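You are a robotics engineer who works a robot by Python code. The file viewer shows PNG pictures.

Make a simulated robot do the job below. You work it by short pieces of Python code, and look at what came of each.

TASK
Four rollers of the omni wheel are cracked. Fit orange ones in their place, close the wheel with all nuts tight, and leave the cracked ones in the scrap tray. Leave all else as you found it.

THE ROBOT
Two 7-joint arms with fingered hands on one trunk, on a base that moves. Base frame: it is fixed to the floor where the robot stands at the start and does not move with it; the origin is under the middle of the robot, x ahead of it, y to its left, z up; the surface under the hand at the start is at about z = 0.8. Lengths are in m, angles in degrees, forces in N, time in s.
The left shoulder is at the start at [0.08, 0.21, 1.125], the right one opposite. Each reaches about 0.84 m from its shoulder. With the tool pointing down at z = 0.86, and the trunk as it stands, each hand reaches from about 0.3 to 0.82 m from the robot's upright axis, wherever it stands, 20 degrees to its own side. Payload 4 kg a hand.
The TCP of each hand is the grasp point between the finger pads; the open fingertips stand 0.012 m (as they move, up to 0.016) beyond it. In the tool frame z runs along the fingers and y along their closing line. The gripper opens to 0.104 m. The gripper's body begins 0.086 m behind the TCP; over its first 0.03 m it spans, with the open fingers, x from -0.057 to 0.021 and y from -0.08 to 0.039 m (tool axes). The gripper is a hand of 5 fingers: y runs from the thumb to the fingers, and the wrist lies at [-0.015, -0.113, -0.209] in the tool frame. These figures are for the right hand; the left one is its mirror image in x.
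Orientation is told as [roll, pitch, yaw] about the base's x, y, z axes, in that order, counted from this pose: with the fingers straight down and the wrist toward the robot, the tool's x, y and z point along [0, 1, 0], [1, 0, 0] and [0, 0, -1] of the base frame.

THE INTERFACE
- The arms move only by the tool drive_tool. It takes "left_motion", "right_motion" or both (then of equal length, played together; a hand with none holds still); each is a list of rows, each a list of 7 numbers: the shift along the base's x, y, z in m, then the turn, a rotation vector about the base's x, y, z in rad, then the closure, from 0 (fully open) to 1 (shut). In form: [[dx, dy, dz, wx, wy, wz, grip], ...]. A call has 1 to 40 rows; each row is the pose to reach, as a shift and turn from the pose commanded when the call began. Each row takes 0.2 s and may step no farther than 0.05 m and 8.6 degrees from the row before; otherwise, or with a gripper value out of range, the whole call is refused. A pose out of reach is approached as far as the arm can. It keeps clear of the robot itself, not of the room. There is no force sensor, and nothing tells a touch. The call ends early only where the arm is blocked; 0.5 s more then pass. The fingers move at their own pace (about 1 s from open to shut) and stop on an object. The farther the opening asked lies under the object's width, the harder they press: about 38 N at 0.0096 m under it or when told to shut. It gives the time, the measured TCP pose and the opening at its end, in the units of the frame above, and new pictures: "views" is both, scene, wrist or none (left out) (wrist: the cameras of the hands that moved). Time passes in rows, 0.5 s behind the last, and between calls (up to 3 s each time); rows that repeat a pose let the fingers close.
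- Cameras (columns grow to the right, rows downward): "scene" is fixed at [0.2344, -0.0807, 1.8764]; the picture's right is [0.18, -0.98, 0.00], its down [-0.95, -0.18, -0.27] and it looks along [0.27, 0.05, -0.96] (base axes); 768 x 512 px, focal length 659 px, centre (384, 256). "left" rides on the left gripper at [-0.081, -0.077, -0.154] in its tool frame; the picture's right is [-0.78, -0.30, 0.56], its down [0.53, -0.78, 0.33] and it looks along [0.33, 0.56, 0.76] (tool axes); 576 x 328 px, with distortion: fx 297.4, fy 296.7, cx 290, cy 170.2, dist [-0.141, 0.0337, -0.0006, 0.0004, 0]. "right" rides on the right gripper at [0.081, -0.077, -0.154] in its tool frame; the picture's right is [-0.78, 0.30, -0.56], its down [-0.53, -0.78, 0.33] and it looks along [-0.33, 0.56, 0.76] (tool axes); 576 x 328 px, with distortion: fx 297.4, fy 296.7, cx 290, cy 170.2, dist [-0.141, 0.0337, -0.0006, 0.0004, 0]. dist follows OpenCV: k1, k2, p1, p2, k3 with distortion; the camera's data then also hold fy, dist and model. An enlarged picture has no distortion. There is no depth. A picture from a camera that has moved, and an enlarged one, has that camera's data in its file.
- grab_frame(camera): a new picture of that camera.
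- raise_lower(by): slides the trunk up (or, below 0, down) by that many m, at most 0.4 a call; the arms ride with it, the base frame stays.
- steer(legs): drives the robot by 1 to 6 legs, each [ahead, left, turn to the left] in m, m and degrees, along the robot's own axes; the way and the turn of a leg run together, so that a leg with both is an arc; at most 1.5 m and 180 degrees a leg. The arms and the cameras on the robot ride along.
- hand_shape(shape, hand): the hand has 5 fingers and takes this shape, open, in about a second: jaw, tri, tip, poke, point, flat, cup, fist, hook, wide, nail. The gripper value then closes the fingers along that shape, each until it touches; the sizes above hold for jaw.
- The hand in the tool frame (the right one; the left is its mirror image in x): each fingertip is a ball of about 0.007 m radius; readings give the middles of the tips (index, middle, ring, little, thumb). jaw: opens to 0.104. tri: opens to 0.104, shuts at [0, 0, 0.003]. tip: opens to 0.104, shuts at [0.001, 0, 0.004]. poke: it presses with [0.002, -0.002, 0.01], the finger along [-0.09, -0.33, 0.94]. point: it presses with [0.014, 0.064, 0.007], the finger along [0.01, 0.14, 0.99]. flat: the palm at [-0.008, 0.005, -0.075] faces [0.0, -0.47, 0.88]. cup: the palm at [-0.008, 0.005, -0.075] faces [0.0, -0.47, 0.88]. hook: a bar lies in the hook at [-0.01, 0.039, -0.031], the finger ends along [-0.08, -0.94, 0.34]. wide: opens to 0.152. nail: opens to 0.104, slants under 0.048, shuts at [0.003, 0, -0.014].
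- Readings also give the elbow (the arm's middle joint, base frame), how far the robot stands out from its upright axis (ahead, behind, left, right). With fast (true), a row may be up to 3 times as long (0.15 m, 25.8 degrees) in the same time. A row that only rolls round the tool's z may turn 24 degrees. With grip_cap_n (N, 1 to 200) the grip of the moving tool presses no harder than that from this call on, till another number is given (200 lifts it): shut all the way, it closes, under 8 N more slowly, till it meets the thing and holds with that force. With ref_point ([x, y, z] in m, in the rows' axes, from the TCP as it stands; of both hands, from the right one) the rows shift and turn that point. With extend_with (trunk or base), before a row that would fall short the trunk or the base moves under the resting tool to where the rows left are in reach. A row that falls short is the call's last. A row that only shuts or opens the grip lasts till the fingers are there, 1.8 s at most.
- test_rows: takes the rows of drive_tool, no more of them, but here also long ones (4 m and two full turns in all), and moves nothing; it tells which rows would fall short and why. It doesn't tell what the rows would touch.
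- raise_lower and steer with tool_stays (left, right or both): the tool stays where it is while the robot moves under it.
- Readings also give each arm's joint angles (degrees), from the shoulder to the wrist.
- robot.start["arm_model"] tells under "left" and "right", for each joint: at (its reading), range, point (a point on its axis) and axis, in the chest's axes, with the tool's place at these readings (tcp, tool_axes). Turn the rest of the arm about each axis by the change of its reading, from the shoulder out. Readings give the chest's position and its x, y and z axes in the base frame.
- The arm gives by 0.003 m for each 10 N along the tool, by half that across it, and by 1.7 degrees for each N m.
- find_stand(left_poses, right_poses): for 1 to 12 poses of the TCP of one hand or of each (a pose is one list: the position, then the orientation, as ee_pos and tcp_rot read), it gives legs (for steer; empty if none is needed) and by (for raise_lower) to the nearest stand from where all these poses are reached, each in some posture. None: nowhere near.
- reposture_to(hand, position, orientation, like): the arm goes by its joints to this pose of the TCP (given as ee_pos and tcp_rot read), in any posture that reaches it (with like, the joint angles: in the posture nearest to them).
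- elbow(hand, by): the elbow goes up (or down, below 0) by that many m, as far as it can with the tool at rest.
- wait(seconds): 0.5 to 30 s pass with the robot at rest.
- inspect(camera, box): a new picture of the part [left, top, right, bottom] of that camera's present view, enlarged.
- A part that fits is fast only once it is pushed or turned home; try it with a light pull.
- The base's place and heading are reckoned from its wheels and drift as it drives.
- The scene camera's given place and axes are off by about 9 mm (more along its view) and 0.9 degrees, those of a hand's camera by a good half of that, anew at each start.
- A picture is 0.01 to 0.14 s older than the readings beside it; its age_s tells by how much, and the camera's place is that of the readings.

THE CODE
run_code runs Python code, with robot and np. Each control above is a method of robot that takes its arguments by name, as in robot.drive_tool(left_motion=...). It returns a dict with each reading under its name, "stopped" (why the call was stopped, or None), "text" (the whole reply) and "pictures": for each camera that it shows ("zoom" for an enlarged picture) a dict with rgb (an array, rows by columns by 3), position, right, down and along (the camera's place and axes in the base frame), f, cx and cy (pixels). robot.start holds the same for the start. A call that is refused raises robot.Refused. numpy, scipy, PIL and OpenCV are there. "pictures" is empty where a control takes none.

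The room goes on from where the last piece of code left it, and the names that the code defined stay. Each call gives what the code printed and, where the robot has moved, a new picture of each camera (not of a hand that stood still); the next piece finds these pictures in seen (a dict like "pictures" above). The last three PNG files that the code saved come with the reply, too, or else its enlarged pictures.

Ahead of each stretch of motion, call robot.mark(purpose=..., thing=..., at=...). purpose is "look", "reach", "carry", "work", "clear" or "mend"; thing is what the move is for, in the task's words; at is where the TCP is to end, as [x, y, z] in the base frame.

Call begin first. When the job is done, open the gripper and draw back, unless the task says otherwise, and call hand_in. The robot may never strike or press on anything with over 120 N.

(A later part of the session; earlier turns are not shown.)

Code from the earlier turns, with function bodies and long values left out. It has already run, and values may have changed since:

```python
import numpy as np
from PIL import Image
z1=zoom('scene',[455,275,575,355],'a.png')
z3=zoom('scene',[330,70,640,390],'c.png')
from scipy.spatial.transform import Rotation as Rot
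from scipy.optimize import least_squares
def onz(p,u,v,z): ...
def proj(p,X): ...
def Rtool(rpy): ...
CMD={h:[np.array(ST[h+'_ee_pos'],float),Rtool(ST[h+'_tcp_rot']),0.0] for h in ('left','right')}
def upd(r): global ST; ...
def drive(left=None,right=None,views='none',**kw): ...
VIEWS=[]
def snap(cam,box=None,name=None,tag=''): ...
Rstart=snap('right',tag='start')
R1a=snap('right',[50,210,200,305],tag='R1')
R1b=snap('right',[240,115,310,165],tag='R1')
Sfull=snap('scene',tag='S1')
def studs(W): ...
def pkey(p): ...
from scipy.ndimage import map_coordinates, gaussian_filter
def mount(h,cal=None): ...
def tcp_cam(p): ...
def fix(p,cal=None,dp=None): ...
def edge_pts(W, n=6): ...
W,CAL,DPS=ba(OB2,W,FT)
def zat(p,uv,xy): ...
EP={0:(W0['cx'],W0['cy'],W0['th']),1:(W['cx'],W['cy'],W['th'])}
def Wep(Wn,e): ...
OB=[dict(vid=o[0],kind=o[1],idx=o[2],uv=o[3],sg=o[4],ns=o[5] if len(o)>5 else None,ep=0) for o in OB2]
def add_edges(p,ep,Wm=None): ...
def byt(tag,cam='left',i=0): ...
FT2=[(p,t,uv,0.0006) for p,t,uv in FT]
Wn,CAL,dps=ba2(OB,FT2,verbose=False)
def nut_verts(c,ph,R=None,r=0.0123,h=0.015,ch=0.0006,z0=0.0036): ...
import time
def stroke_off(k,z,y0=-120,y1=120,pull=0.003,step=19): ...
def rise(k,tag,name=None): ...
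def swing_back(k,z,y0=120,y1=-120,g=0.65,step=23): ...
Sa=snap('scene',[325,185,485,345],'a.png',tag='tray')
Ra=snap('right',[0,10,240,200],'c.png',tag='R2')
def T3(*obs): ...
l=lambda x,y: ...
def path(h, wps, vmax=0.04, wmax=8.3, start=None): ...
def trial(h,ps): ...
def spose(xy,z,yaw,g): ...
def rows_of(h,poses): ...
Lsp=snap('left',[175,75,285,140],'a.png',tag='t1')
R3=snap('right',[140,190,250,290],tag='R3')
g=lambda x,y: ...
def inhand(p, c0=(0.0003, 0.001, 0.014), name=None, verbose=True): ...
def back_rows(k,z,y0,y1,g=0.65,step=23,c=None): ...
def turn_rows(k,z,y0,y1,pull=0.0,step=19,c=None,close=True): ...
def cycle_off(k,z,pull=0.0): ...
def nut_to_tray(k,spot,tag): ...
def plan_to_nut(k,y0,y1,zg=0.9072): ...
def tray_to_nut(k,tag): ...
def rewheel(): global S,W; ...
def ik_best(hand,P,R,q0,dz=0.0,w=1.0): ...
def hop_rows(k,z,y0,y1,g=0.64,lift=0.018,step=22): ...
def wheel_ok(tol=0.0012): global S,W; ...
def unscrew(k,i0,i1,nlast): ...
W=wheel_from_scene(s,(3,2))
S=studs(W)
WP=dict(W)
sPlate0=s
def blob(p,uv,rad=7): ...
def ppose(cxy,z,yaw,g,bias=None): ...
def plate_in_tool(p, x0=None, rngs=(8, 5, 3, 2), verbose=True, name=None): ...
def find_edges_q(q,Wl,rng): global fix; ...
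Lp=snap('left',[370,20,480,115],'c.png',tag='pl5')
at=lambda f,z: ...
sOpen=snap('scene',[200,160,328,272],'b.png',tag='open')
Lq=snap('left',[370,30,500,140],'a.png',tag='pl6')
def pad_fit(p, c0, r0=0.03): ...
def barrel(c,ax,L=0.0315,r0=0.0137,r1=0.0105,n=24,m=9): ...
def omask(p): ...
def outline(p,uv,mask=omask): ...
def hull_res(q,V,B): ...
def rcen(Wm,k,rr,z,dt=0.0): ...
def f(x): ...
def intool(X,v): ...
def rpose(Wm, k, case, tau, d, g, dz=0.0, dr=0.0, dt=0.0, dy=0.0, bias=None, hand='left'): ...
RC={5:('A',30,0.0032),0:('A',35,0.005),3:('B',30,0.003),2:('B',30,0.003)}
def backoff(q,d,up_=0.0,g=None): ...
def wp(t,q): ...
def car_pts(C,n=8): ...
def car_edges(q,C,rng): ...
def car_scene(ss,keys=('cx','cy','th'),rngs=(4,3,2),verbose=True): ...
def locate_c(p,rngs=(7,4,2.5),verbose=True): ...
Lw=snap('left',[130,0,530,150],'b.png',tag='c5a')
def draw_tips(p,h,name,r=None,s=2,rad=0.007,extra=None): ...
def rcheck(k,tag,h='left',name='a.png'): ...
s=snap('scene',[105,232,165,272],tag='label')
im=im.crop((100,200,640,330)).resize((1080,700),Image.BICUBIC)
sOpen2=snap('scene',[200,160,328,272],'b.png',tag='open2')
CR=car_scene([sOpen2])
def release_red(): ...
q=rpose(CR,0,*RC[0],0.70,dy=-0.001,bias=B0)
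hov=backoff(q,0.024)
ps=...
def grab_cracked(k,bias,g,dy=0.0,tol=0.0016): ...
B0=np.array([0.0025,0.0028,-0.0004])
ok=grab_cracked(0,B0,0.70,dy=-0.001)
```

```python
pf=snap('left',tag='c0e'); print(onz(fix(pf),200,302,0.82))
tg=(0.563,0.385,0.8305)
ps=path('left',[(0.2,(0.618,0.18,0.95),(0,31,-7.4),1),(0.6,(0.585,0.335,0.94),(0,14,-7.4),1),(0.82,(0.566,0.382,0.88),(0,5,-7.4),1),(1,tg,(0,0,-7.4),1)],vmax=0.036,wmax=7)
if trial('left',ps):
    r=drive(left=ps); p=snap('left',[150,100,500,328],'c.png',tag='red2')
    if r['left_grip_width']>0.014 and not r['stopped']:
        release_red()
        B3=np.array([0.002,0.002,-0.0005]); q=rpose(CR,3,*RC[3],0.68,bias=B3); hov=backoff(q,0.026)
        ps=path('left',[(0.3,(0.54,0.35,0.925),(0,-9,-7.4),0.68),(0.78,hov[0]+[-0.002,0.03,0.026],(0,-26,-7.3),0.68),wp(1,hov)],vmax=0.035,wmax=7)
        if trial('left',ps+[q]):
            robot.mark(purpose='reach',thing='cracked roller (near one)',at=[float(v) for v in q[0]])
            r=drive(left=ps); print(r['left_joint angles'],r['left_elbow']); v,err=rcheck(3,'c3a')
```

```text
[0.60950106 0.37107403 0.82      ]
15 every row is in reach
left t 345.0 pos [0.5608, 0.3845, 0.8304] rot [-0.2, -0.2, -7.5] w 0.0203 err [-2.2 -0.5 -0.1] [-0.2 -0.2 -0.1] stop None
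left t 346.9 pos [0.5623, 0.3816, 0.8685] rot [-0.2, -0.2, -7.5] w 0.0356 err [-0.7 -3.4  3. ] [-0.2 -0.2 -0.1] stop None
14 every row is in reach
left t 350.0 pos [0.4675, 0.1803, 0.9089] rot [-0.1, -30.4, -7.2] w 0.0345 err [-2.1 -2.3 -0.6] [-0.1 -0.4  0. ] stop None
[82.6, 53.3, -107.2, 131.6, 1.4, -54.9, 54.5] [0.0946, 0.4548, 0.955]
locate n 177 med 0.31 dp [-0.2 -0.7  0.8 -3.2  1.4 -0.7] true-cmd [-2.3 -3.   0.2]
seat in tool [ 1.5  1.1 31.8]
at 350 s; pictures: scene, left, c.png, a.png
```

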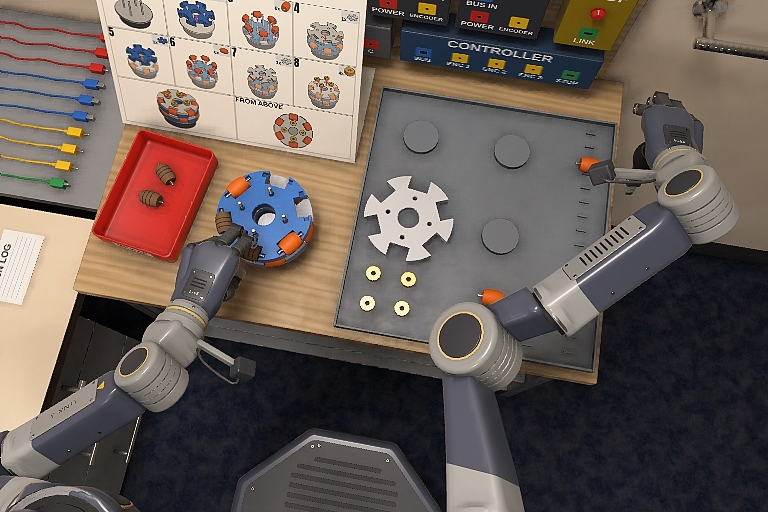

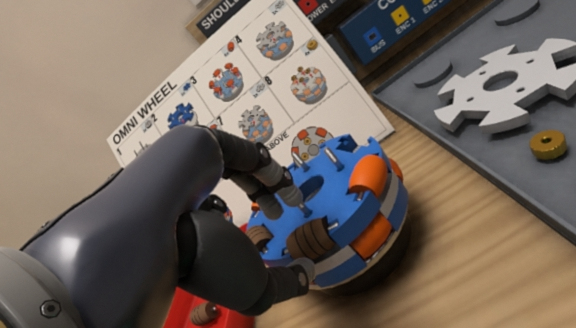

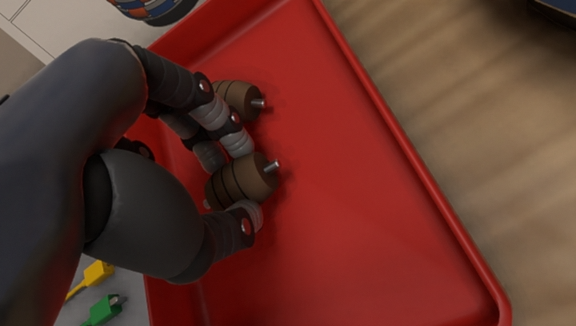

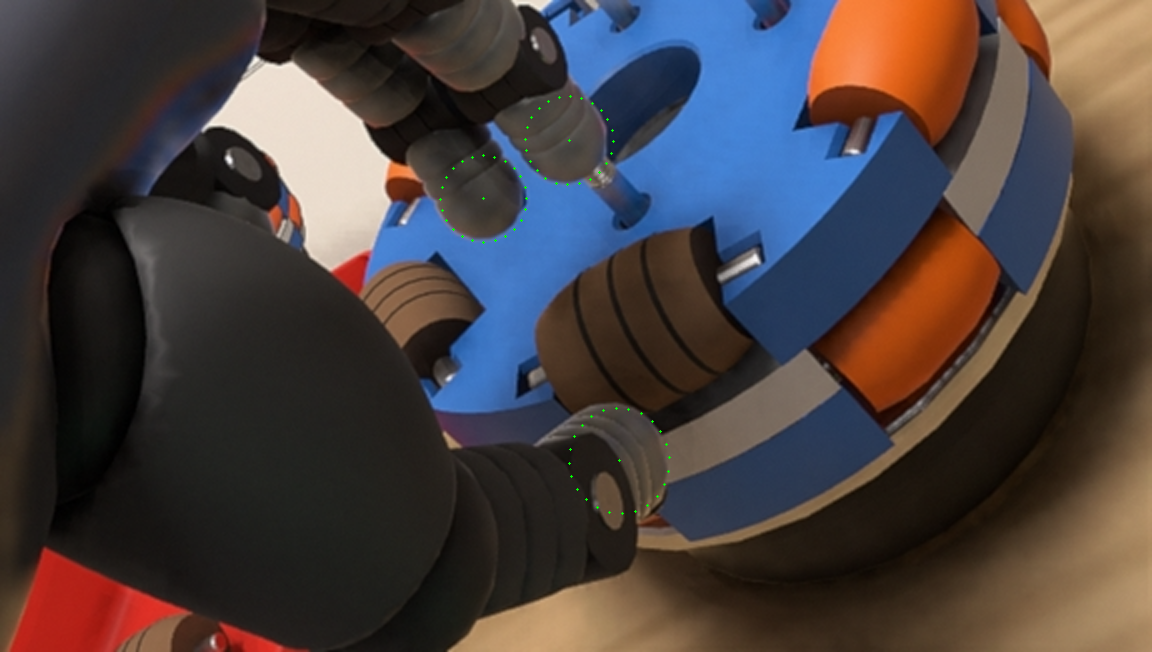

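```python
sred=snap('scene',[80,120,230,275],'c.png',tag='red2')
B3=np.array([0.0023,0.0029,-0.0002])
ok=grab_cracked(3,B3,0.68); print(ok)
for uv in ((165,174),(152,198)): print(onz(fix(Sfull),*uv,0.82))
```

```text
left t 351.2 pos [0.4802, 0.1793, 0.8879] rot [-0.2, -30.2, -7.2] w 0.0347 err [-2.6 -2.6  0.6] [-0.2 -0.2 -0. ] stop None
locate n 118 med 0.26 dp [ 0.9 -0.4  0.2 -0.3 -0.9  1.8] true-cmd [-1.6 -3.   0.8]
seat in tool [0.3 0.1 6.2]
left t 352.3 pos [0.4804, 0.179, 0.888] rot [-0.2, -30.2, -7.3] w 0.0211 err [-2.4 -2.9  0.7] [-0.2 -0.2 -0.1] stop None
[[-0.0087, 0.0172, 0.004], [0.0095, 0.0173, 0.0035], [0.0249, -0.0068, -0.0572], [0.0354, -0.0078, -0.0636], [-0.0001, -0.018, 0.0036]]
left t 353.8 pos [0.4804, 0.1795, 0.9186] rot [-0.2, -30.1, -7.3] w 0.0209 err [-1.4 -2.5  1.3] [-0.2 -0.1 -0.1] stop None
True
[0.61192834 0.37075061 0.82      ]
[0.56552794 0.38095477 0.82      ]
at 354 s; pictures: scene, left, c.png, a.png, b.png
```

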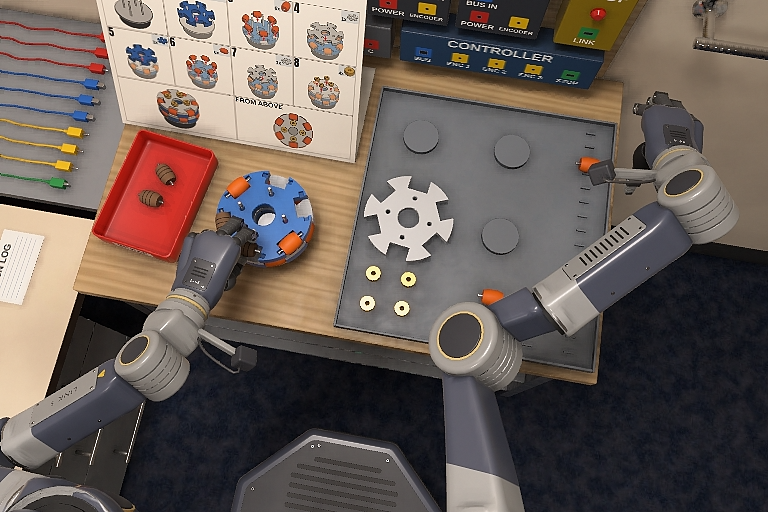

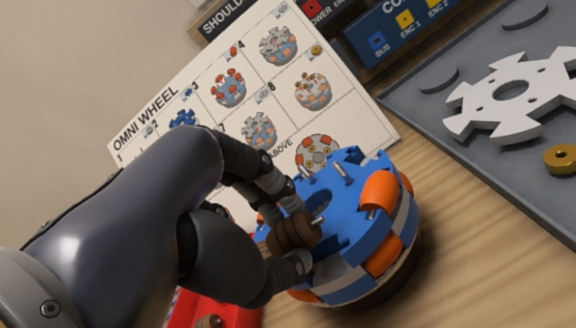

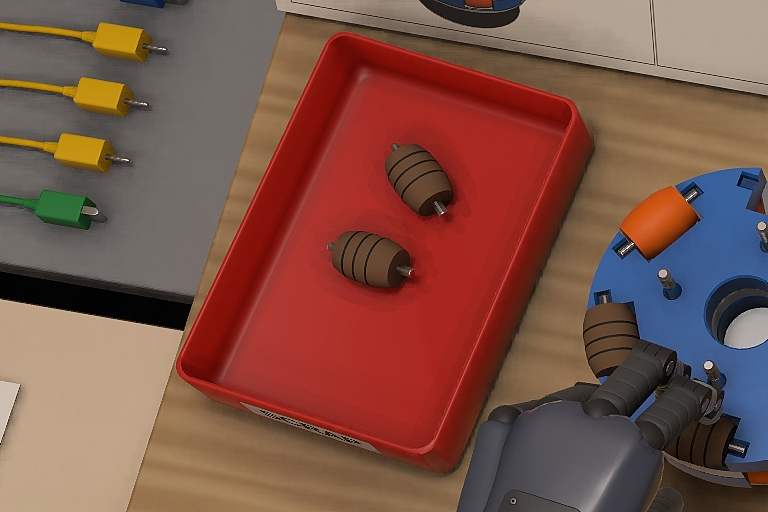

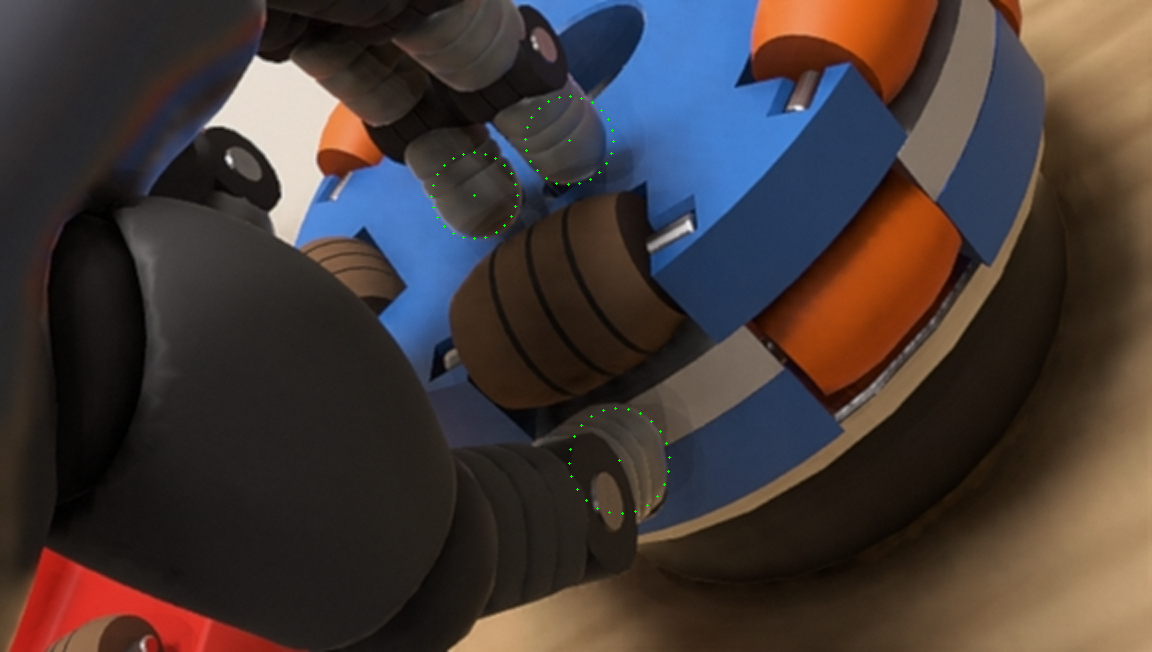

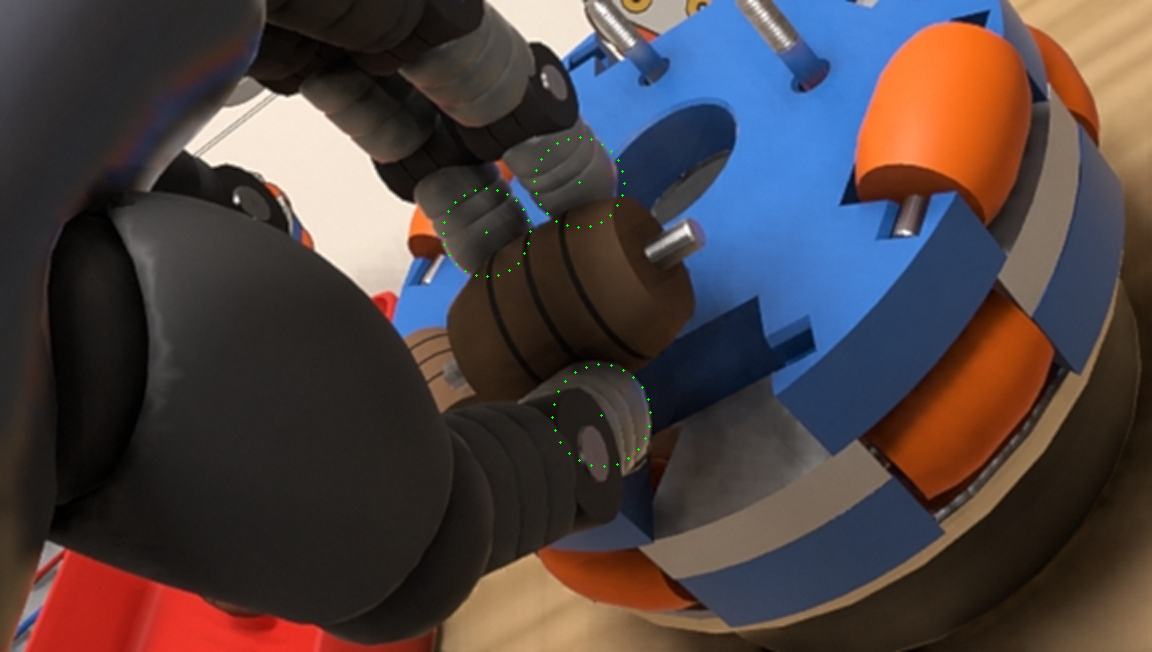

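```python
for uv in ((338,33),(580,98),(428,463),(177,372)): print('rim',onz(fix(sred),*uv,0.835).round(3))
for uv in ((365,75),(562,135),(430,452),(222,385)): print('floor',onz(fix(sred),*uv,0.806).round(3))
for uv in ((330,246),(412,273),(395,146),(443,213)): print('pins',onz(fix(sred),*uv,0.819).round(3))
for uv in ((425,467),(432,462),(445,472)): print(zat(sred,uv,onz(fix(sred),428,463,0.835)[:2]))
```

```text
rim [0.679 0.427 0.835]
rim [0.664 0.293 0.835]
rim [0.461 0.319 0.835]
rim [0.485 0.455 0.835]
floor [0.67  0.42  0.806]
floor [0.654 0.308 0.806]
floor [0.473 0.331 0.806]
floor [0.489 0.445 0.806]
pins [0.568 0.405 0.819]
pins [0.561 0.36  0.819]
pins [0.628 0.387 0.819]
pins [0.596 0.353 0.819]
(np.float64(0.8343), np.float64(0.0024))
(np.float64(0.8324), np.float64(0.0016))
(np.float64(0.8127), np.float64(0.0021))
at 354 s; pictures: none, as the robot has not moved
```

```python
tg=(0.524,0.406,0.8335)
ps=path('left',[(0.2,(0.478,0.20,0.945),(0,-27,-11),1),(0.6,(0.505,0.355,0.935),(0,-13,-25),1),(0.82,(0.522,0.403,0.882),(0,-4,-33),1),(1,tg,(0,0,-36),1)],vmax=0.036,wmax=7)
def release_red():
    c=CMD['left']; robot.mark(purpose='clear',thing='cracked roller, left in the scrap tray',at=[float(v) for v in c[0]+[0,0,0.035]])
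    return drive(left=[[c[0],c[1],0.69],[c[0]+[0,0,0.012],c[1],0.69],[c[0]+[0,0,0.035],c[1],0.68]])
if trial('left',ps):
    r=drive(left=ps); p=snap('left',[150,100,500,328],'c.png',tag='red3')
    if r['left_grip_width']>0.014 and not r['stopped']:
        release_red()
        B2=np.array([0.002,0.0025,-0.0003]); q=rpose(CR,2,*RC[2],0.68,bias=B2); hov=backoff(q,0.026)
        ps=path('left',[(0.35,(0.52,0.37,0.925),(0,-11,-47),0.68),(0.78,hov[0]+[-0.004,0.025,0.02],(0,-26,-63),0.68),wp(1,hov)],vmax=0.033,wmax=7)
        if trial('left',ps+[q]):
            robot.mark(purpose='reach',thing='cracked roller (left one)',at=[float(v) for v in q[0]])
            r=drive(left=ps); print(r['left_joint angles'],r['left_elbow']); v,err=rcheck(2,'c2a')
```

```text
15 every row is in reach
left t 357.2 pos [0.5215, 0.4036, 0.8335] rot [0.1, -0.2, -36.0] w 0.0212 err [-2.5 -2.4  0. ] [-0.  -0.2  0. ] stop None
left t 359.1 pos [0.5224, 0.4034, 0.8699] rot [0.0, -0.1, -35.9] w 0.0334 err [-1.6 -2.6  1.4] [-0.1 -0.1  0.1] stop None
11 every row is in reach
left t 361.5 pos [0.5155, 0.2455, 0.91] rot [0.0, -30.3, -67.1] w 0.0336 err [-3.  -2.5  0.3] [-0.3 -0.1  0.2] stop None
[70.9, 66.2, -80.0, 77.3, 128.1, -67.3, -75.6] [0.1511, 0.4711, 1.0062]
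locate n 194 med 0.27 dp [ 1.5  0.1  0.6 -2.5  1.3 -0. ] true-cmd [-1.6 -2.3  0.9]
seat in tool [-0.2  0.4 32.5]
at 362 s; pictures: scene, left, c.png, a.png
```

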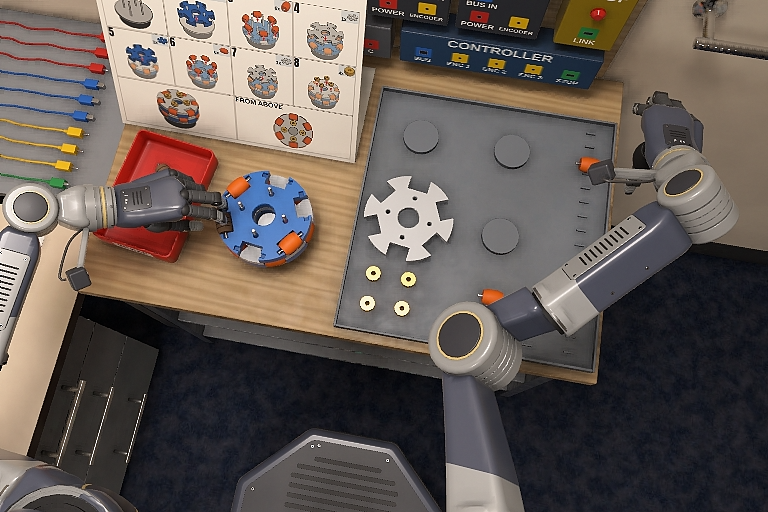

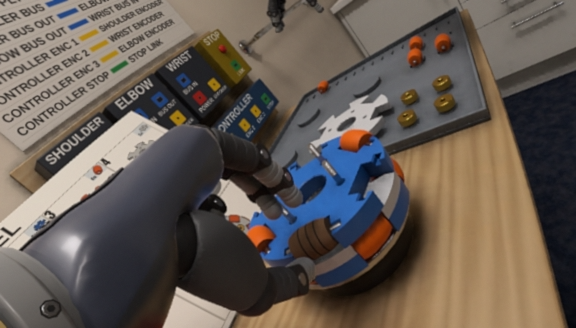

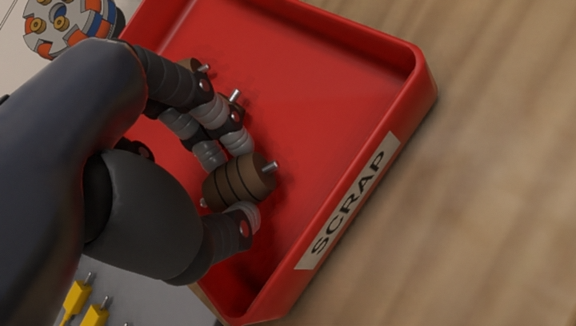

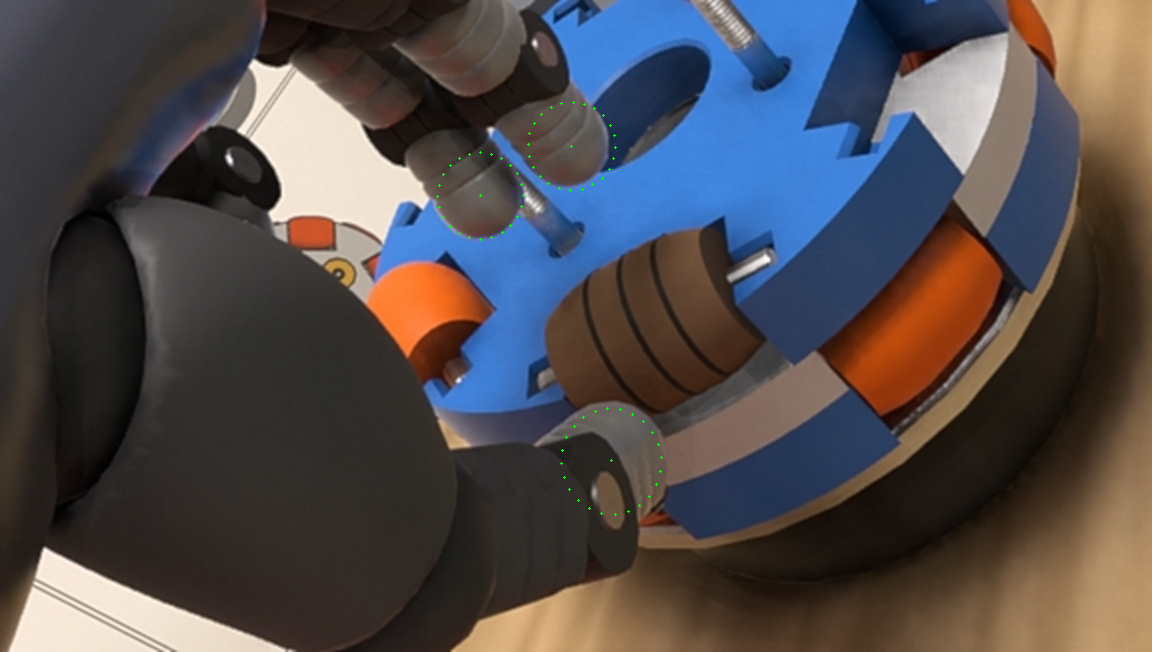

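```python
B2=np.array([0.0017,0.0025,-0.0006])
ok=grab_cracked(2,B2,0.68); print(ok)
Rf=snap('right',tag='R4'); R4=snap('right',[150,205,235,270],tag='R4'); R4t=snap('right',[280,120,376,185],'c.png',tag='R4'); R4p=snap('right',[0,110,150,230],tag='R4')
```

```text
left t 362.7 pos [0.5225, 0.2328, 0.8873] rot [-0.2, -30.2, -67.1] w 0.0336 err [-0.8 -3.2  0.4] [-0.3  0.1  0.1] stop None
locate n 148 med 0.26 dp [-0.5  0.2  0.3 -2.  -1.3  1.1] true-cmd [-1.2 -3.   0.7]
seat in tool [0.1 0.4 5.8]
left t 363.8 pos [0.5232, 0.2339, 0.8876] rot [0.0, -30.3, -67.0] w 0.0209 err [-0.1 -2.1  0.7] [-0.3 -0.1  0.3] stop None
[[-0.0097, 0.017, 0.0046], [0.0104, 0.017, 0.0041], [0.0245, -0.0071, -0.0571], [0.036, -0.0084, -0.0644], [-0.0001, -0.02, 0.0026]]
left t 365.1 pos [0.5197, 0.2347, 0.9181] rot [0.0, -30.3, -67.0] w 0.0193 err [-3.2 -2.2  1.2] [-0.3 -0.1  0.3] stop None
True
at 365 s; pictures: scene, left, a.png, b.png, c.png
```

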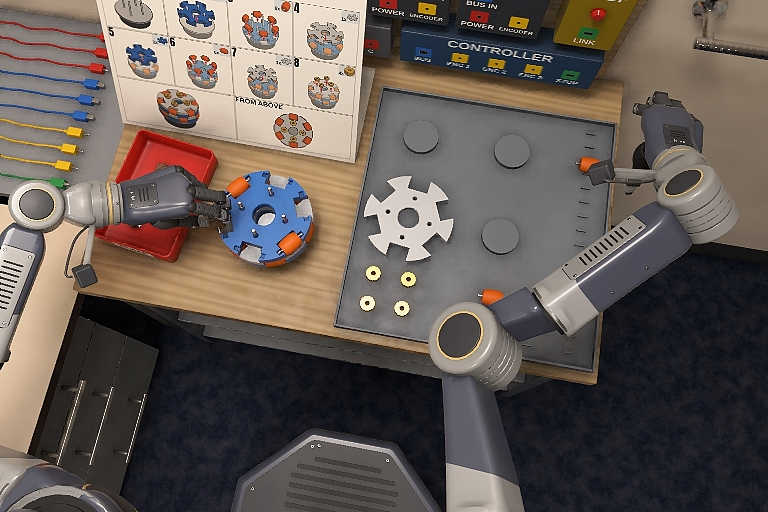

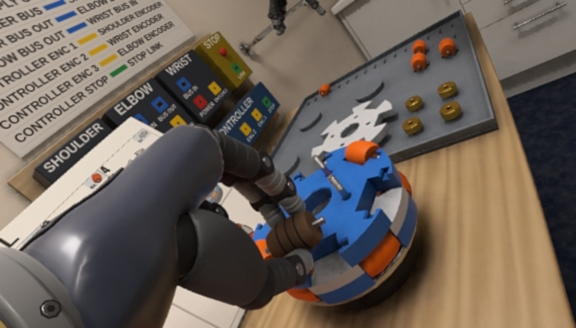

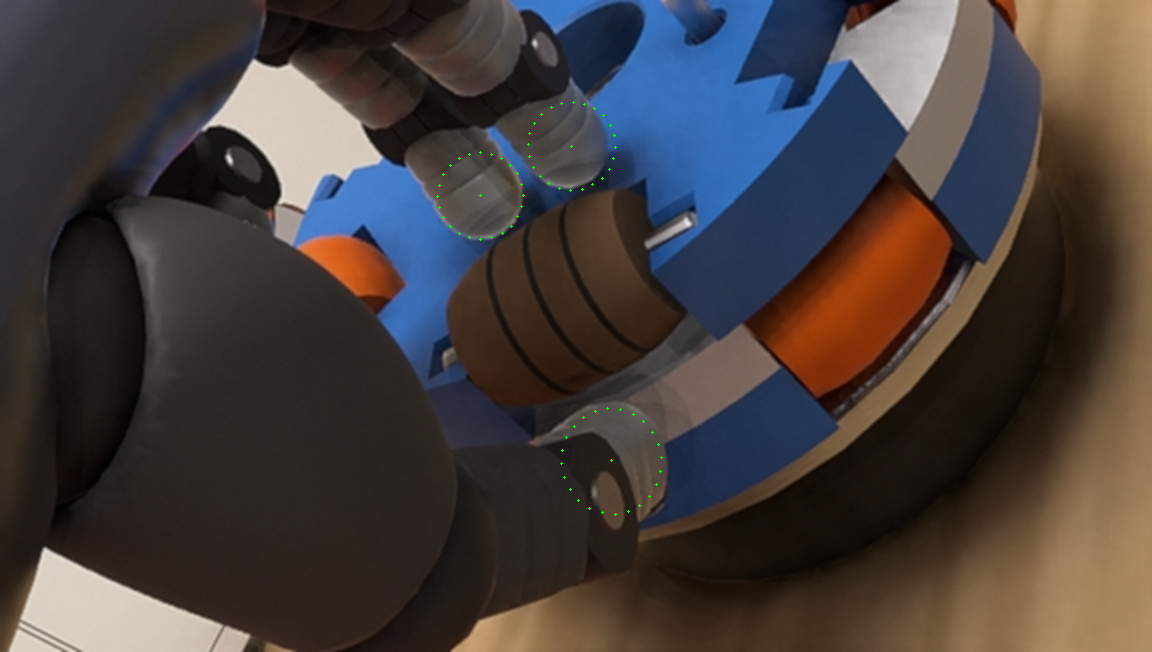

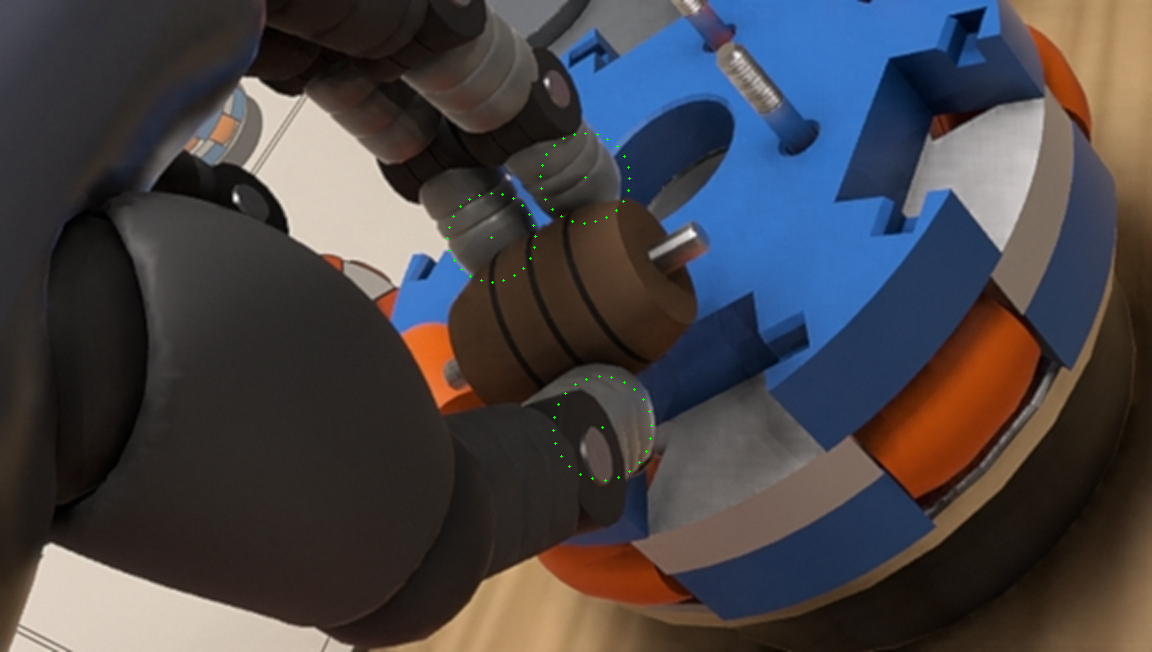

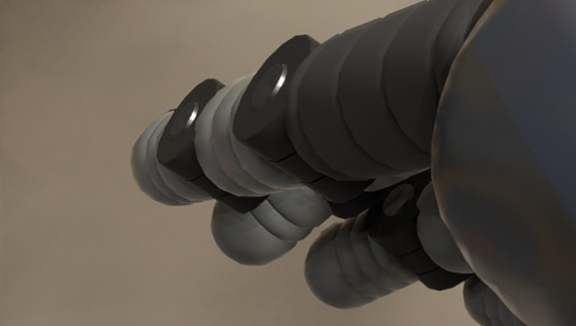

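```python
def setdp(p):
    if p['cam']!='scene' and pkey(p) not in DPS:
        P,R=tcp_cam(p); DPS[pkey(p)]=np.r_[P-p['tcp'],Rot.from_matrix(R@p['Rt'].T).as_rotvec()]/2
def pad_uv(p,c0):
    setdp(p); q=fix(p); g_=gaussian_filter(p['rgb'].astype(float).mean(2),0.7); c=np.array(c0,float); a=np.linspace(0,2*np.pi,72,endpoint=False); E=np.c_[np.cos(a),np.sin(a),0*a]; r=0.0305
    sc_=np.linalg.norm(proj(q,c+[0.001,0,0])-proj(q,c))
    for rg in (max(3,8*sc_),max(2.5,3*sc_),2):
        uv=proj(q,c+r*E); n=proj(q,c+(r+1e-4)*E)-uv; n/=np.linalg.norm(n,axis=1)[:,None]; ss=np.arange(-rg-2,rg+2.01,.25); pts=[]
        for i in range(len(a)):
            xy=uv[i]+ss[:,None]*n[i]; v=map_coordinates(g_,[xy[:,1],xy[:,0]],order=1,mode='nearest'); dv=-(v[6:]-v[:-6]); j=np.argmax(dv)
            if dv[j]>2: pts.append(uv[i]+ss[j+3]*n[i])
        X=np.array([onz(q,*u,c[2])[:2] for u in pts]); so=least_squares(lambda x:np.linalg.norm(X-x[:2],axis=1)-x[2],[c[0],c[1],r],loss='cauchy',f_scale=4e-4); c[:2]=so.x[:2]; r=so.x[2]
    return proj(q,c)[0],r,np.median(abs(so.fun))
def roller_uv(p,c0,ang=0.0,free_ang=False):
    setdp(p); q=fix(p); B=outline(p,proj(q,c0)[0]); c=onz(q,*B.mean(0),c0[2])
    def f(x): return hull_res(q,barrel(np.array([x[0],x[1],c0[2]]),[-np.sin(x[3] if free_ang else ang),np.cos(x[3] if free_ang else ang),0],0.0317*x[2],0.013*x[2],0.0106*x[2],n=36),B)
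    so=least_squares(f,[c[0],c[1],1,ang],loss='cauchy',f_scale=0.8,x_scale=[.001,.001,.03,.03]); X=np.array([so.x[0],so.x[1],c0[2]])
    return proj(q,X)[0],so.x[2],(abs(so.fun)<1).mean(),X,so.x[3]
PT0={'p1':[0.603,-0.05,0.817],'p2':[0.602,-0.21,0.817],'p3':[0.76,-0.209,0.817],'p4':[0.761,-0.049,0.817],'r1':[0.492,-0.209,0.8195],'r2':[0.493,-0.279,0.8195],'r3':[0.441,-0.21,0.8195],'r4':[0.757,-0.346,0.8195]}
Sb=snap('scene',[390,110,560,180],tag='pads')
z3['cam']='scene'; VIEWS.append(z3); z3['id']=len(VIEWS)-1; z3['tag']='tray0'
PO_=[]
for v,names in ((Sa,['p1','p2']),(Sb,['p3','p4']),(Lp,['p1']),(Lq,['p2']),(Lw,['p4']),(Ra,['p1','p2','p3','p4']),(R4p,['p3']),(Rstart,['p1','p3','p4'])):
    for nm in names:
        uv,r_,med=pad_uv(v,PT0[nm]); print(v['id'],v['cam'],nm,uv.round(1),round(r_,4),round(med*1000,2))
        if abs(r_-0.0305)<0.0012 and med<0.0006: PO_.append((v,nm,uv))
for v,names in ((z1,['r1','r2','r3']),(z3,['r4']),(Lsp,['r3']),(R1a,['r1','r2','r3']),(R1b,['r4']),(R3,['r4']),(R4,['r4'])):
    for nm in names:
        uv,sc_,inl,X,an=roller_uv(v,np.array(PT0[nm]),free_ang=True); print(v['id'],v['cam'],nm,uv.round(1),round(sc_,3),round(inl,2),X.round(4),round(np.degrees(an),1)); PO_.append((v,nm,uv))
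```

```text
65 scene p1 [386.7 111. ] 0.0305 0.13
65 scene p2 [689.3 162.3] 0.0306 0.12
210 scene p3 [551.8 282.3] 0.0307 0.09
210 scene p4 [140.3 215.4] 0.0307 0.1
167 left p1 [259.9 212. ] 0.0305 0.1
170 left p2 [262.9 162.5] 0.0305 0.08
177 left p4 [ 46.1 163.2] 0.0303 0.19
66 right p1 [119.8 154.5] 0.0304 0.16
66 right p2 [316.8 269.2] 0.0302 0.17
66 right p3 [397.4 156.6] 0.0303 0.25
66 right p4 [251.8  51.2] 0.0304 0.17
209 right p3 [304.8 164.6] 0.0304 0.09
2 right p1 [162.5 235.6] 0.0298 0.04
2 right p3 [284.5 200.7] 0.0297 0.05
2 right p4 [210.3 152.6] 0.0298 0.4
71 scene r1 [239.1 144.7] 1.0 0.77 [ 0.4929 -0.2099  0.8195] -0.4
71 scene r2 [502.5 190.6] 1.001 0.81 [ 0.4926 -0.277   0.8195] -0.1
71 scene r3 [211.4 345.1] 0.998 0.87 [ 0.4409 -0.2096  0.8195] -0.1
211 scene r4 [551.  152.1] 0.992 0.94 [ 0.753  -0.3447  0.8195] -0.3
70 left r3 [383.9 214.3] 0.983 0.72 [ 0.4434 -0.2066  0.8195] 0.0
7 right r1 [260.1  90.3] 0.986 0.74 [ 0.5    -0.2094  0.8195] 0.2
7 right r2 [426.5 166.6] 0.977 0.91 [ 0.5    -0.276   0.8195] 0.1
7 right r3 [160.5 229.2] 0.986 0.75 [ 0.4485 -0.2094  0.8195] 0.3
8 right r4 [285.1 160.3] 0.983 0.77 [ 0.7582 -0.3414  0.8195] 0.2
72 right r4 [280.8 141.9] 0.982 0.83 [ 0.7589 -0.3423  0.8195] 0.2
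207 right r4 [287.9 150.5] 0.982 0.74 [ 0.7586 -0.3418  0.8195] 0.2
at 365 s; pictures: 423_zoom.png
```

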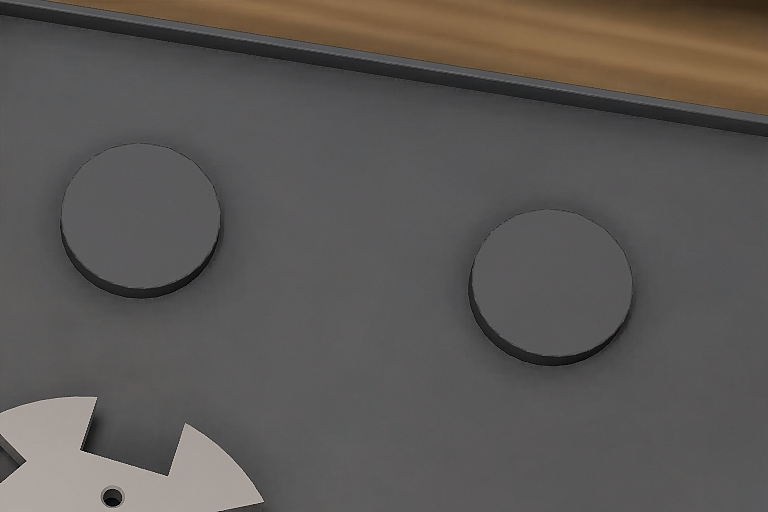

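```python
from scipy.sparse import lil_matrix
def ba3(OBS,PTS,FT,sp=0.0009,sr=0.0018):
    eps=sorted({o['ep'] for o in OBS}); Wp={k:W[k] for k in ('z','Rp','hw','ri','rs','zs')}
    for e in eps: Wp['cx%d'%e],Wp['cy%d'%e],Wp['th%d'%e]=EP[e]
    for nm,X in PT0.items(): Wp[nm+'x'],Wp[nm+'y']=X[:2]
    Wp['zp']=0.817; Wp['zr']=0.8195
    wk=list(Wp); vs=[VIEWS[o['vid']] for o in OBS]+[v for v,_,_ in PTS]; kv={pkey(v):v for v in vs if v['cam']!='scene'}; keys=list(kv); dcam={}
    for k,p in kv.items():
        P,R=tcp_cam(p); dcam[k]=np.r_[P-p['tcp'],Rot.from_matrix(R@p['Rt'].T).as_rotvec()]
    def unpack(x):
        Wn=dict(zip(wk,x[:len(wk)])); i=len(wk); cal={c:x[i+6*j:i+6*j+6] for j,c in enumerate(('left','right','scene'))}; i+=18
        return Wn,cal,{k:x[i+6*j:i+6*j+6] for j,k in enumerate(keys)}
    def res(x,det=False):
        Wn,cal,dps=unpack(x); out=[]; M={e:{'s':studs(Wep(Wn,e)),'e':edge_pts(Wep(Wn,e))[0]} for e in eps}; Q={}
        def Qf(p):
            if p['id'] not in Q: Q[p['id']]=fix(p,cal,dps.get(pkey(p)) if p['cam']!='scene' else None)
            return Q[p['id']]
        for o in OBS:
            e=proj(Qf(VIEWS[o['vid']]),M[o['ep']][o['kind']][o['idx']])-o['uv']
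            if o['kind']=='e': e=(e*o['ns']).sum(1)
            out.append((e/o['sg']).ravel())
        for p,nm,uv in PTS:
            X=np.array([Wn[nm+'x'],Wn[nm+'y'],Wn['zp' if nm[0]=='p' else 'zr']]); q=Qf(p); e=(proj(q,X)[0]-uv)/p['f']*np.linalg.norm(X-q['position']); out.append(e/0.0003)
            if det: print(p['id'],nm,(e*1000).round(1),end=' | ')
        for p,t,uv,sg in FT:
            tm,Am=mount(p['cam'],cal); c=Am.T@(t-tm); e=(np.array([c[0],c[1]])/c[2]*p['f']+[p['cx'],p['cy']]-uv)/(p['f']/c[2]); out.append(e/sg)
            if det: print('ft',(e*1000).round(1),end=' ')
        out.append([(Wn['zp']-0.817)/0.001,(Wn['zr']-Wn['zp']-0.0035)/0.002])
        for c,s1,s2 in (('left',.003,.005),('right',.003,.005),('scene',.007,.009)): out+= [cal[c][:3]/s1,cal[c][3:]/s2]
        for k in keys: out+=[dps[k][:3]/sp,dps[k][3:]/sr,(dps[k]-dcam[k])[:3]/sp,(dps[k]-dcam[k])[3:]/sr]
        return np.concatenate(out)
    x0=np.concatenate([[Wp[k] for k in wk],CAL['left'],CAL['right'],CAL['scene']]+[DPS.get(k,dcam[k]/2) for k in keys])
    s=least_squares(res,x0,loss='soft_l1',f_scale=2,x_scale=0.001,max_nfev=25); Wn,cal,dps=unpack(s.x); res(s.x,True); print()
    sd=np.sqrt(np.diag(np.linalg.pinv(s.jac.T@s.jac))); print({k:(round(float(Wn[k]),4),round(float(sd[i]),4)) for i,k in enumerate(wk)})
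    for j,c in enumerate(cal): print(c,(cal[c]*1000).round(1),(sd[len(wk)+6*j:len(wk)+6*j+6]*1000).round(1))
    for k in keys: print(k[0],np.array(k[1:]),(dps[k]*1000).round(1),'cam',(dcam[k]*1000).round(1))
    return Wn,cal,dps
EP[2]=(WP['cx'],WP['cy'],WP['th'])
OB3=list(OB); OBk=OB; OB=OB3
for v in (sPlate0,byt('pl1'),byt('pl2')): add_edges(v,2,WP)
OB=OBk
t0=time.time(); Wn3,cal3,dps3=ba3(OB3,PO_,FT2); print(time.time()-t0, CAL)
```

```text
65 p1 [ 0.1 -0.1] | 65 p2 [-0. -0.] | 210 p3 [-0.1  0. ] | 210 p4 [0. 0.] | 167 p1 [ 0.1 -0. ] | 170 p2 [0. 0.] | 177 p4 [-0.1  0.1] | 66 p1 [ 0.  -0.1] | 66 p2 [ 0. -0.] | 66 p3 [-0.   0.1] | 66 p4 [-0.  0.] | 209 p3 [-0.  0.] | 2 p1 [-0.1  0. ] | 2 p3 [ 0.2 -0.1] | 2 p4 [0. 0.] | 71 r1 [-0.1 -0. ] | 71 r2 [ 0.1 -0. ] | 71 r3 [-0.1 -0.1] | 211 r4 [0.1 0.1] | 70 r3 [ 0.  -0.1] | 7 r1 [0.  0.1] | 7 r2 [-0.1 -0. ] | 7 r3 [0. 0.] | 8 r4 [-0.1  0. ] | 72 r4 [-0. -0.] | 207 r4 [ 0.1 -0. ] | ft [0.1 0.1] ft [ 0.1 -0.2] 
{'z': (0.8973, 0.0007), 'Rp': (0.0745, 0.0001), 'hw': (0.0171, 0.0), 'ri': (0.0501, 0.0001), 'rs': (0.036, 0.0001), 'zs': (0.9102, 0.0007), 'cx0': (0.5648, 0.0003), 'cy0': (0.1874, 0.0003), 'th0': (-0.0205, 0.0015), 'cx1': (0.5625, 0.0003), 'cy1': (0.1871, 0.0003), 'th1': (-0.0573, 0.0015), 'cx2': (0.549, 0.0003), 'cy2': (0.1709, 0.0003), 'th2': (-0.1174, 0.0015), 'p1x': (0.6043, 0.0006), 'p1y': (-0.0484, 0.0005), 'p2x': (0.6043, 0.0007), 'p2y': (-0.2085, 0.0007), 'p3x': (0.7614, 0.0009), 'p3y': (-0.2084, 0.0007), 'p4x': (0.7613, 0.0008), 'p4y': (-0.0483, 0.0006), 'r1x': (0.4964, 0.0007), 'r1y': (-0.209, 0.0008), 'r2x': (0.4965, 0.0008), 'r2y': (-0.2762, 0.0009), 'r3x': (0.4444, 0.0006), 'r3y': (-0.209, 0.0008), 'r4x': (0.7571, 0.0011), 'r4y': (-0.3422, 0.001), 'zp': (0.8154, 0.0009), 'zr': (0.818, 0.0011)}
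left [  0.4  -6.4  -3.6  -0.5  -3.3 -16.1] [0.4 0.4 0.7 1.3 1.  1.3]
right [-0.5 -0.1 -4.3 -3.4  1.9 -3.3] [1.2 1.2 0.9 2.3 2.3 2. ]
scene [ 0.1  0.4 12.7  3.4 -1.   6.1] [1.3 1.1 1.7 1.  1.1 1.4]
left [0.4842 0.3116 1.1261] [-0.3 -0.4 -0.2 -1.1 -0.5  0.2] cam [-0.2 -1.9  0.1 -1.8 -0.6  0.2]
left [0.5132 0.2335 1.0317] [ 0.5 -0.1 -0.1  0.3 -0.4 -1.5] cam [ 0.8 -0.1  0.8  0.6 -0.2 -1.6]
left [0.527  0.194  0.9547] [-1.3 -0.9  0.9  1.  -0.1  0.8] cam [-2.3 -1.   0.6  1.3 -0.4  1.4]
left [0.5304 0.1884 0.908 ] [ 0.   0.1  0.7 -0.1 -0.3  1.4] cam [ 0.1  0.1  1.3  1.  -0.7  1.1]
left [0.524  0.1891 0.909 ] [ 0.4 -0.   0.5  1.1  0.2  0. ] cam [-0.2 -1.   0.4  1.   0.5 -2.4]
left [0.5268 0.1839 0.9081] [ 1.1  0.2  0.5  1.  -1.5  0.2] cam [ 1.2  1.   0.2  2.4 -2.4  1.7]
left [0.5845 0.1426 0.9255] [ 0.3  0.3 -0.1 -0.  -0.8 -0.3] cam [ 0.  -0.4  0.2 -0.3 -1.8  0. ]
left [0.5876 0.1449 0.8951] [-1.7 -0.5  0.2 -1.2 -0.8  1.3] cam [-2.2  0.1  0.8 -2.6 -1.6  2.1]
left [0.588  0.1442 0.9312] [-1.5 -0.3 -0.4 -0.6  0.4 -1.4] cam [-1.7  0.2 -0.7 -0.9  0.3 -1.9]
left [ 0.6425 -0.0793  0.8278] [-0.4 -0.4 -0.  -1.6  1.2 -0.6] cam [-0.5 -0.8  0.  -3.2  2.5 -1.1]
left [0.5799 0.0949 0.9126] [ 0.  -0.2  0.7  0.3  0.8  0.2] cam [-0.9 -1.5  1.   0.6  2.3 -0.6]
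right [ 0.5195 -0.3019  1.0501] [-0.1  0.2 -0.4 -0.4  0.5 -0.1] cam [-0.2  0.4 -0.7 -0.8  0.5  0.3]
right [ 0.709  -0.36    0.9916] [-0.5 -0.7 -0.2 -1.2  0.1 -0.9] cam [-1.5 -1.3 -0.8 -2.4  0.6 -2. ]
right [ 0.5853 -0.0833  1.0989] [-0.4 -0.4  0.1 -1.  -0.6 -0.5] cam [-1.  -0.2 -0.5 -0.8 -0.3 -0.8]
left [ 0.4528 -0.0683  0.8379] [-0.6 -0.2  0.9  0.4  0.9 -0.6] cam [-0.4 -0.   1.5  1.   1.7 -0.7]
right [ 0.5207 -0.3016  1.0486] [-0.9  0.1  0.4 -0.8  0.4  0.5] cam [-0.7  0.2  1.6 -1.7 -0.3  0.3]
right [ 0.7093 -0.3632  0.9905] [-0.5  0.7  0.  -1.  -0.6 -1.8] cam [-1.3  0.8  0.1 -2.5 -1.1 -3.7]
17.011200189590454 {'left': array([ 0.0003119 , -0.00565907, -0.00370776,  0.00318967, -0.00134029,
       -0.01125271]), 'right': array([ 2.89806992e-22, -1.95497614e-21,  3.47314354e-22,  4.09343285e-22,
       -1.89405249e-22,  6.25266356e-22]), 'scene': array([-0.00132455,  0.00214339,  0.01001574,  0.00328972,  0.00077205,
        0.01242614])}
at 365 s; pictures: none, as the robot has not moved
```

```python
CAL=cal3; DPS={}; DPS.update(dps3)
for e in (0,1,2): EP[e]=(Wn3['cx%d'%e],Wn3['cy%d'%e],Wn3['th%d'%e])
W={k:v for k,v in Wep(Wn3,2).items() if k in W}; S=studs(W); ZC=W['z']-0.0103; ZA=ZC-0.0035
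CR=car_scene([sOpen2,sOpen],tuple(CR)); RA=CR['ra']-0.0001
SP={n:np.array([Wn3[n+'x'],Wn3[n+'y'],Wn3['zr']]) for n in ('r1','r2','r3','r4')}
def sppose(X,pitch,d,g,bias,hand,dy=0.0,yaw=0.0):
    R=Rtool((0,pitch,yaw)); return [X-R@np.array([0.0003 if hand=='left' else -0.0003,0.001+dy,0.003+d])+bias,R,g]
BR=np.array([0.0008,0.002,-0.0005])
qr=sppose(SP['r4'],-12,0.003,0.66,BR,'right'); hr=backoff(qr,0.03)
tg=(0.519,0.356,0.834)
pl=path('left',[(0.22,(0.516,0.255,0.94),(0,-25,-58),1),(0.58,(0.516,0.33,0.925),(0,-13,-36),1),(0.82,(0.519,0.354,0.878),(0,-4,-20),1),(1,tg,(0,0,-12),1)],vmax=0.036,wmax=7)
pr=path('right',[(0.7,hr[0]+[-0.008,-0.002,0.04],(0,-12,0),0.55),wp(1,hr)],vmax=0.018)
if trial('left',pl) and trial('right',pr+[qr]):
    robot.mark(purpose='reach',thing='far orange spare roller',at=[float(v) for v in qr[0]])
    r=upd(robot.hand_shape(shape='tri',hand='right'))
    robot.mark(purpose='carry',thing='cracked roller to the scrap tray; right hand to the far spare',at=list(tg))
    r=drive(left=pl,right=pr); print(r['right_joint angles'],r['right_fingertips'])
    p=snap('left',[150,100,500,328],'c.png',tag='red4')
    Rh=snap('right',[201,165,361,310],tag='R5'); setdp(Rh); draw_tips(Rh,'right','a.png',extra=barrel(SP['r4'],[0,1,0],0.0317,0.013,0.0106,n=12,m=3))
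    Rt_=snap('right',[260,160,356,225],tag='R5'); draw_tips(Rt_,'right','b.png')
```

```text
carrier {'cx': 0.5485, 'cy': 0.1709, 'th': -6.9395, 'Rp': 0.0744, 'hw': 0.0172, 'ri': 0.05, 'ra': 0.0634, 'sw': 0.0032, 'sl': 0.0255, 'rh': 0.0178} 370 0.39
13 every row is in reach
11 every row is in reach
left t 369.7 pos [0.5161, 0.3554, 0.8346] rot [0.1, -0.3, -12.2] w 0.0193 err [-2.9 -0.6  0.6] [ 0.  -0.3 -0.2] stop None
right t 369.7 pos [0.7495, -0.3407, 0.8513] rot [0.0, -12.1, 0.1] w 0.0366 err [ 0.1 -0.8 -1.2] [ 0.  -0.1  0.1] stop None
[-3.4, 67.4, 60.1, 44.3, -21.5, -53.2, -44.0] [[0.0091, 0.0246, 0.0039], [-0.0086, 0.0246, 0.0025], [-0.0251, -0.0075, -0.0554], [-0.0358, -0.0089, -0.0624], [0.0005, -0.0261, 0.0034]]
at 370 s; pictures: scene, right, left, c.png, a.png, b.png
```

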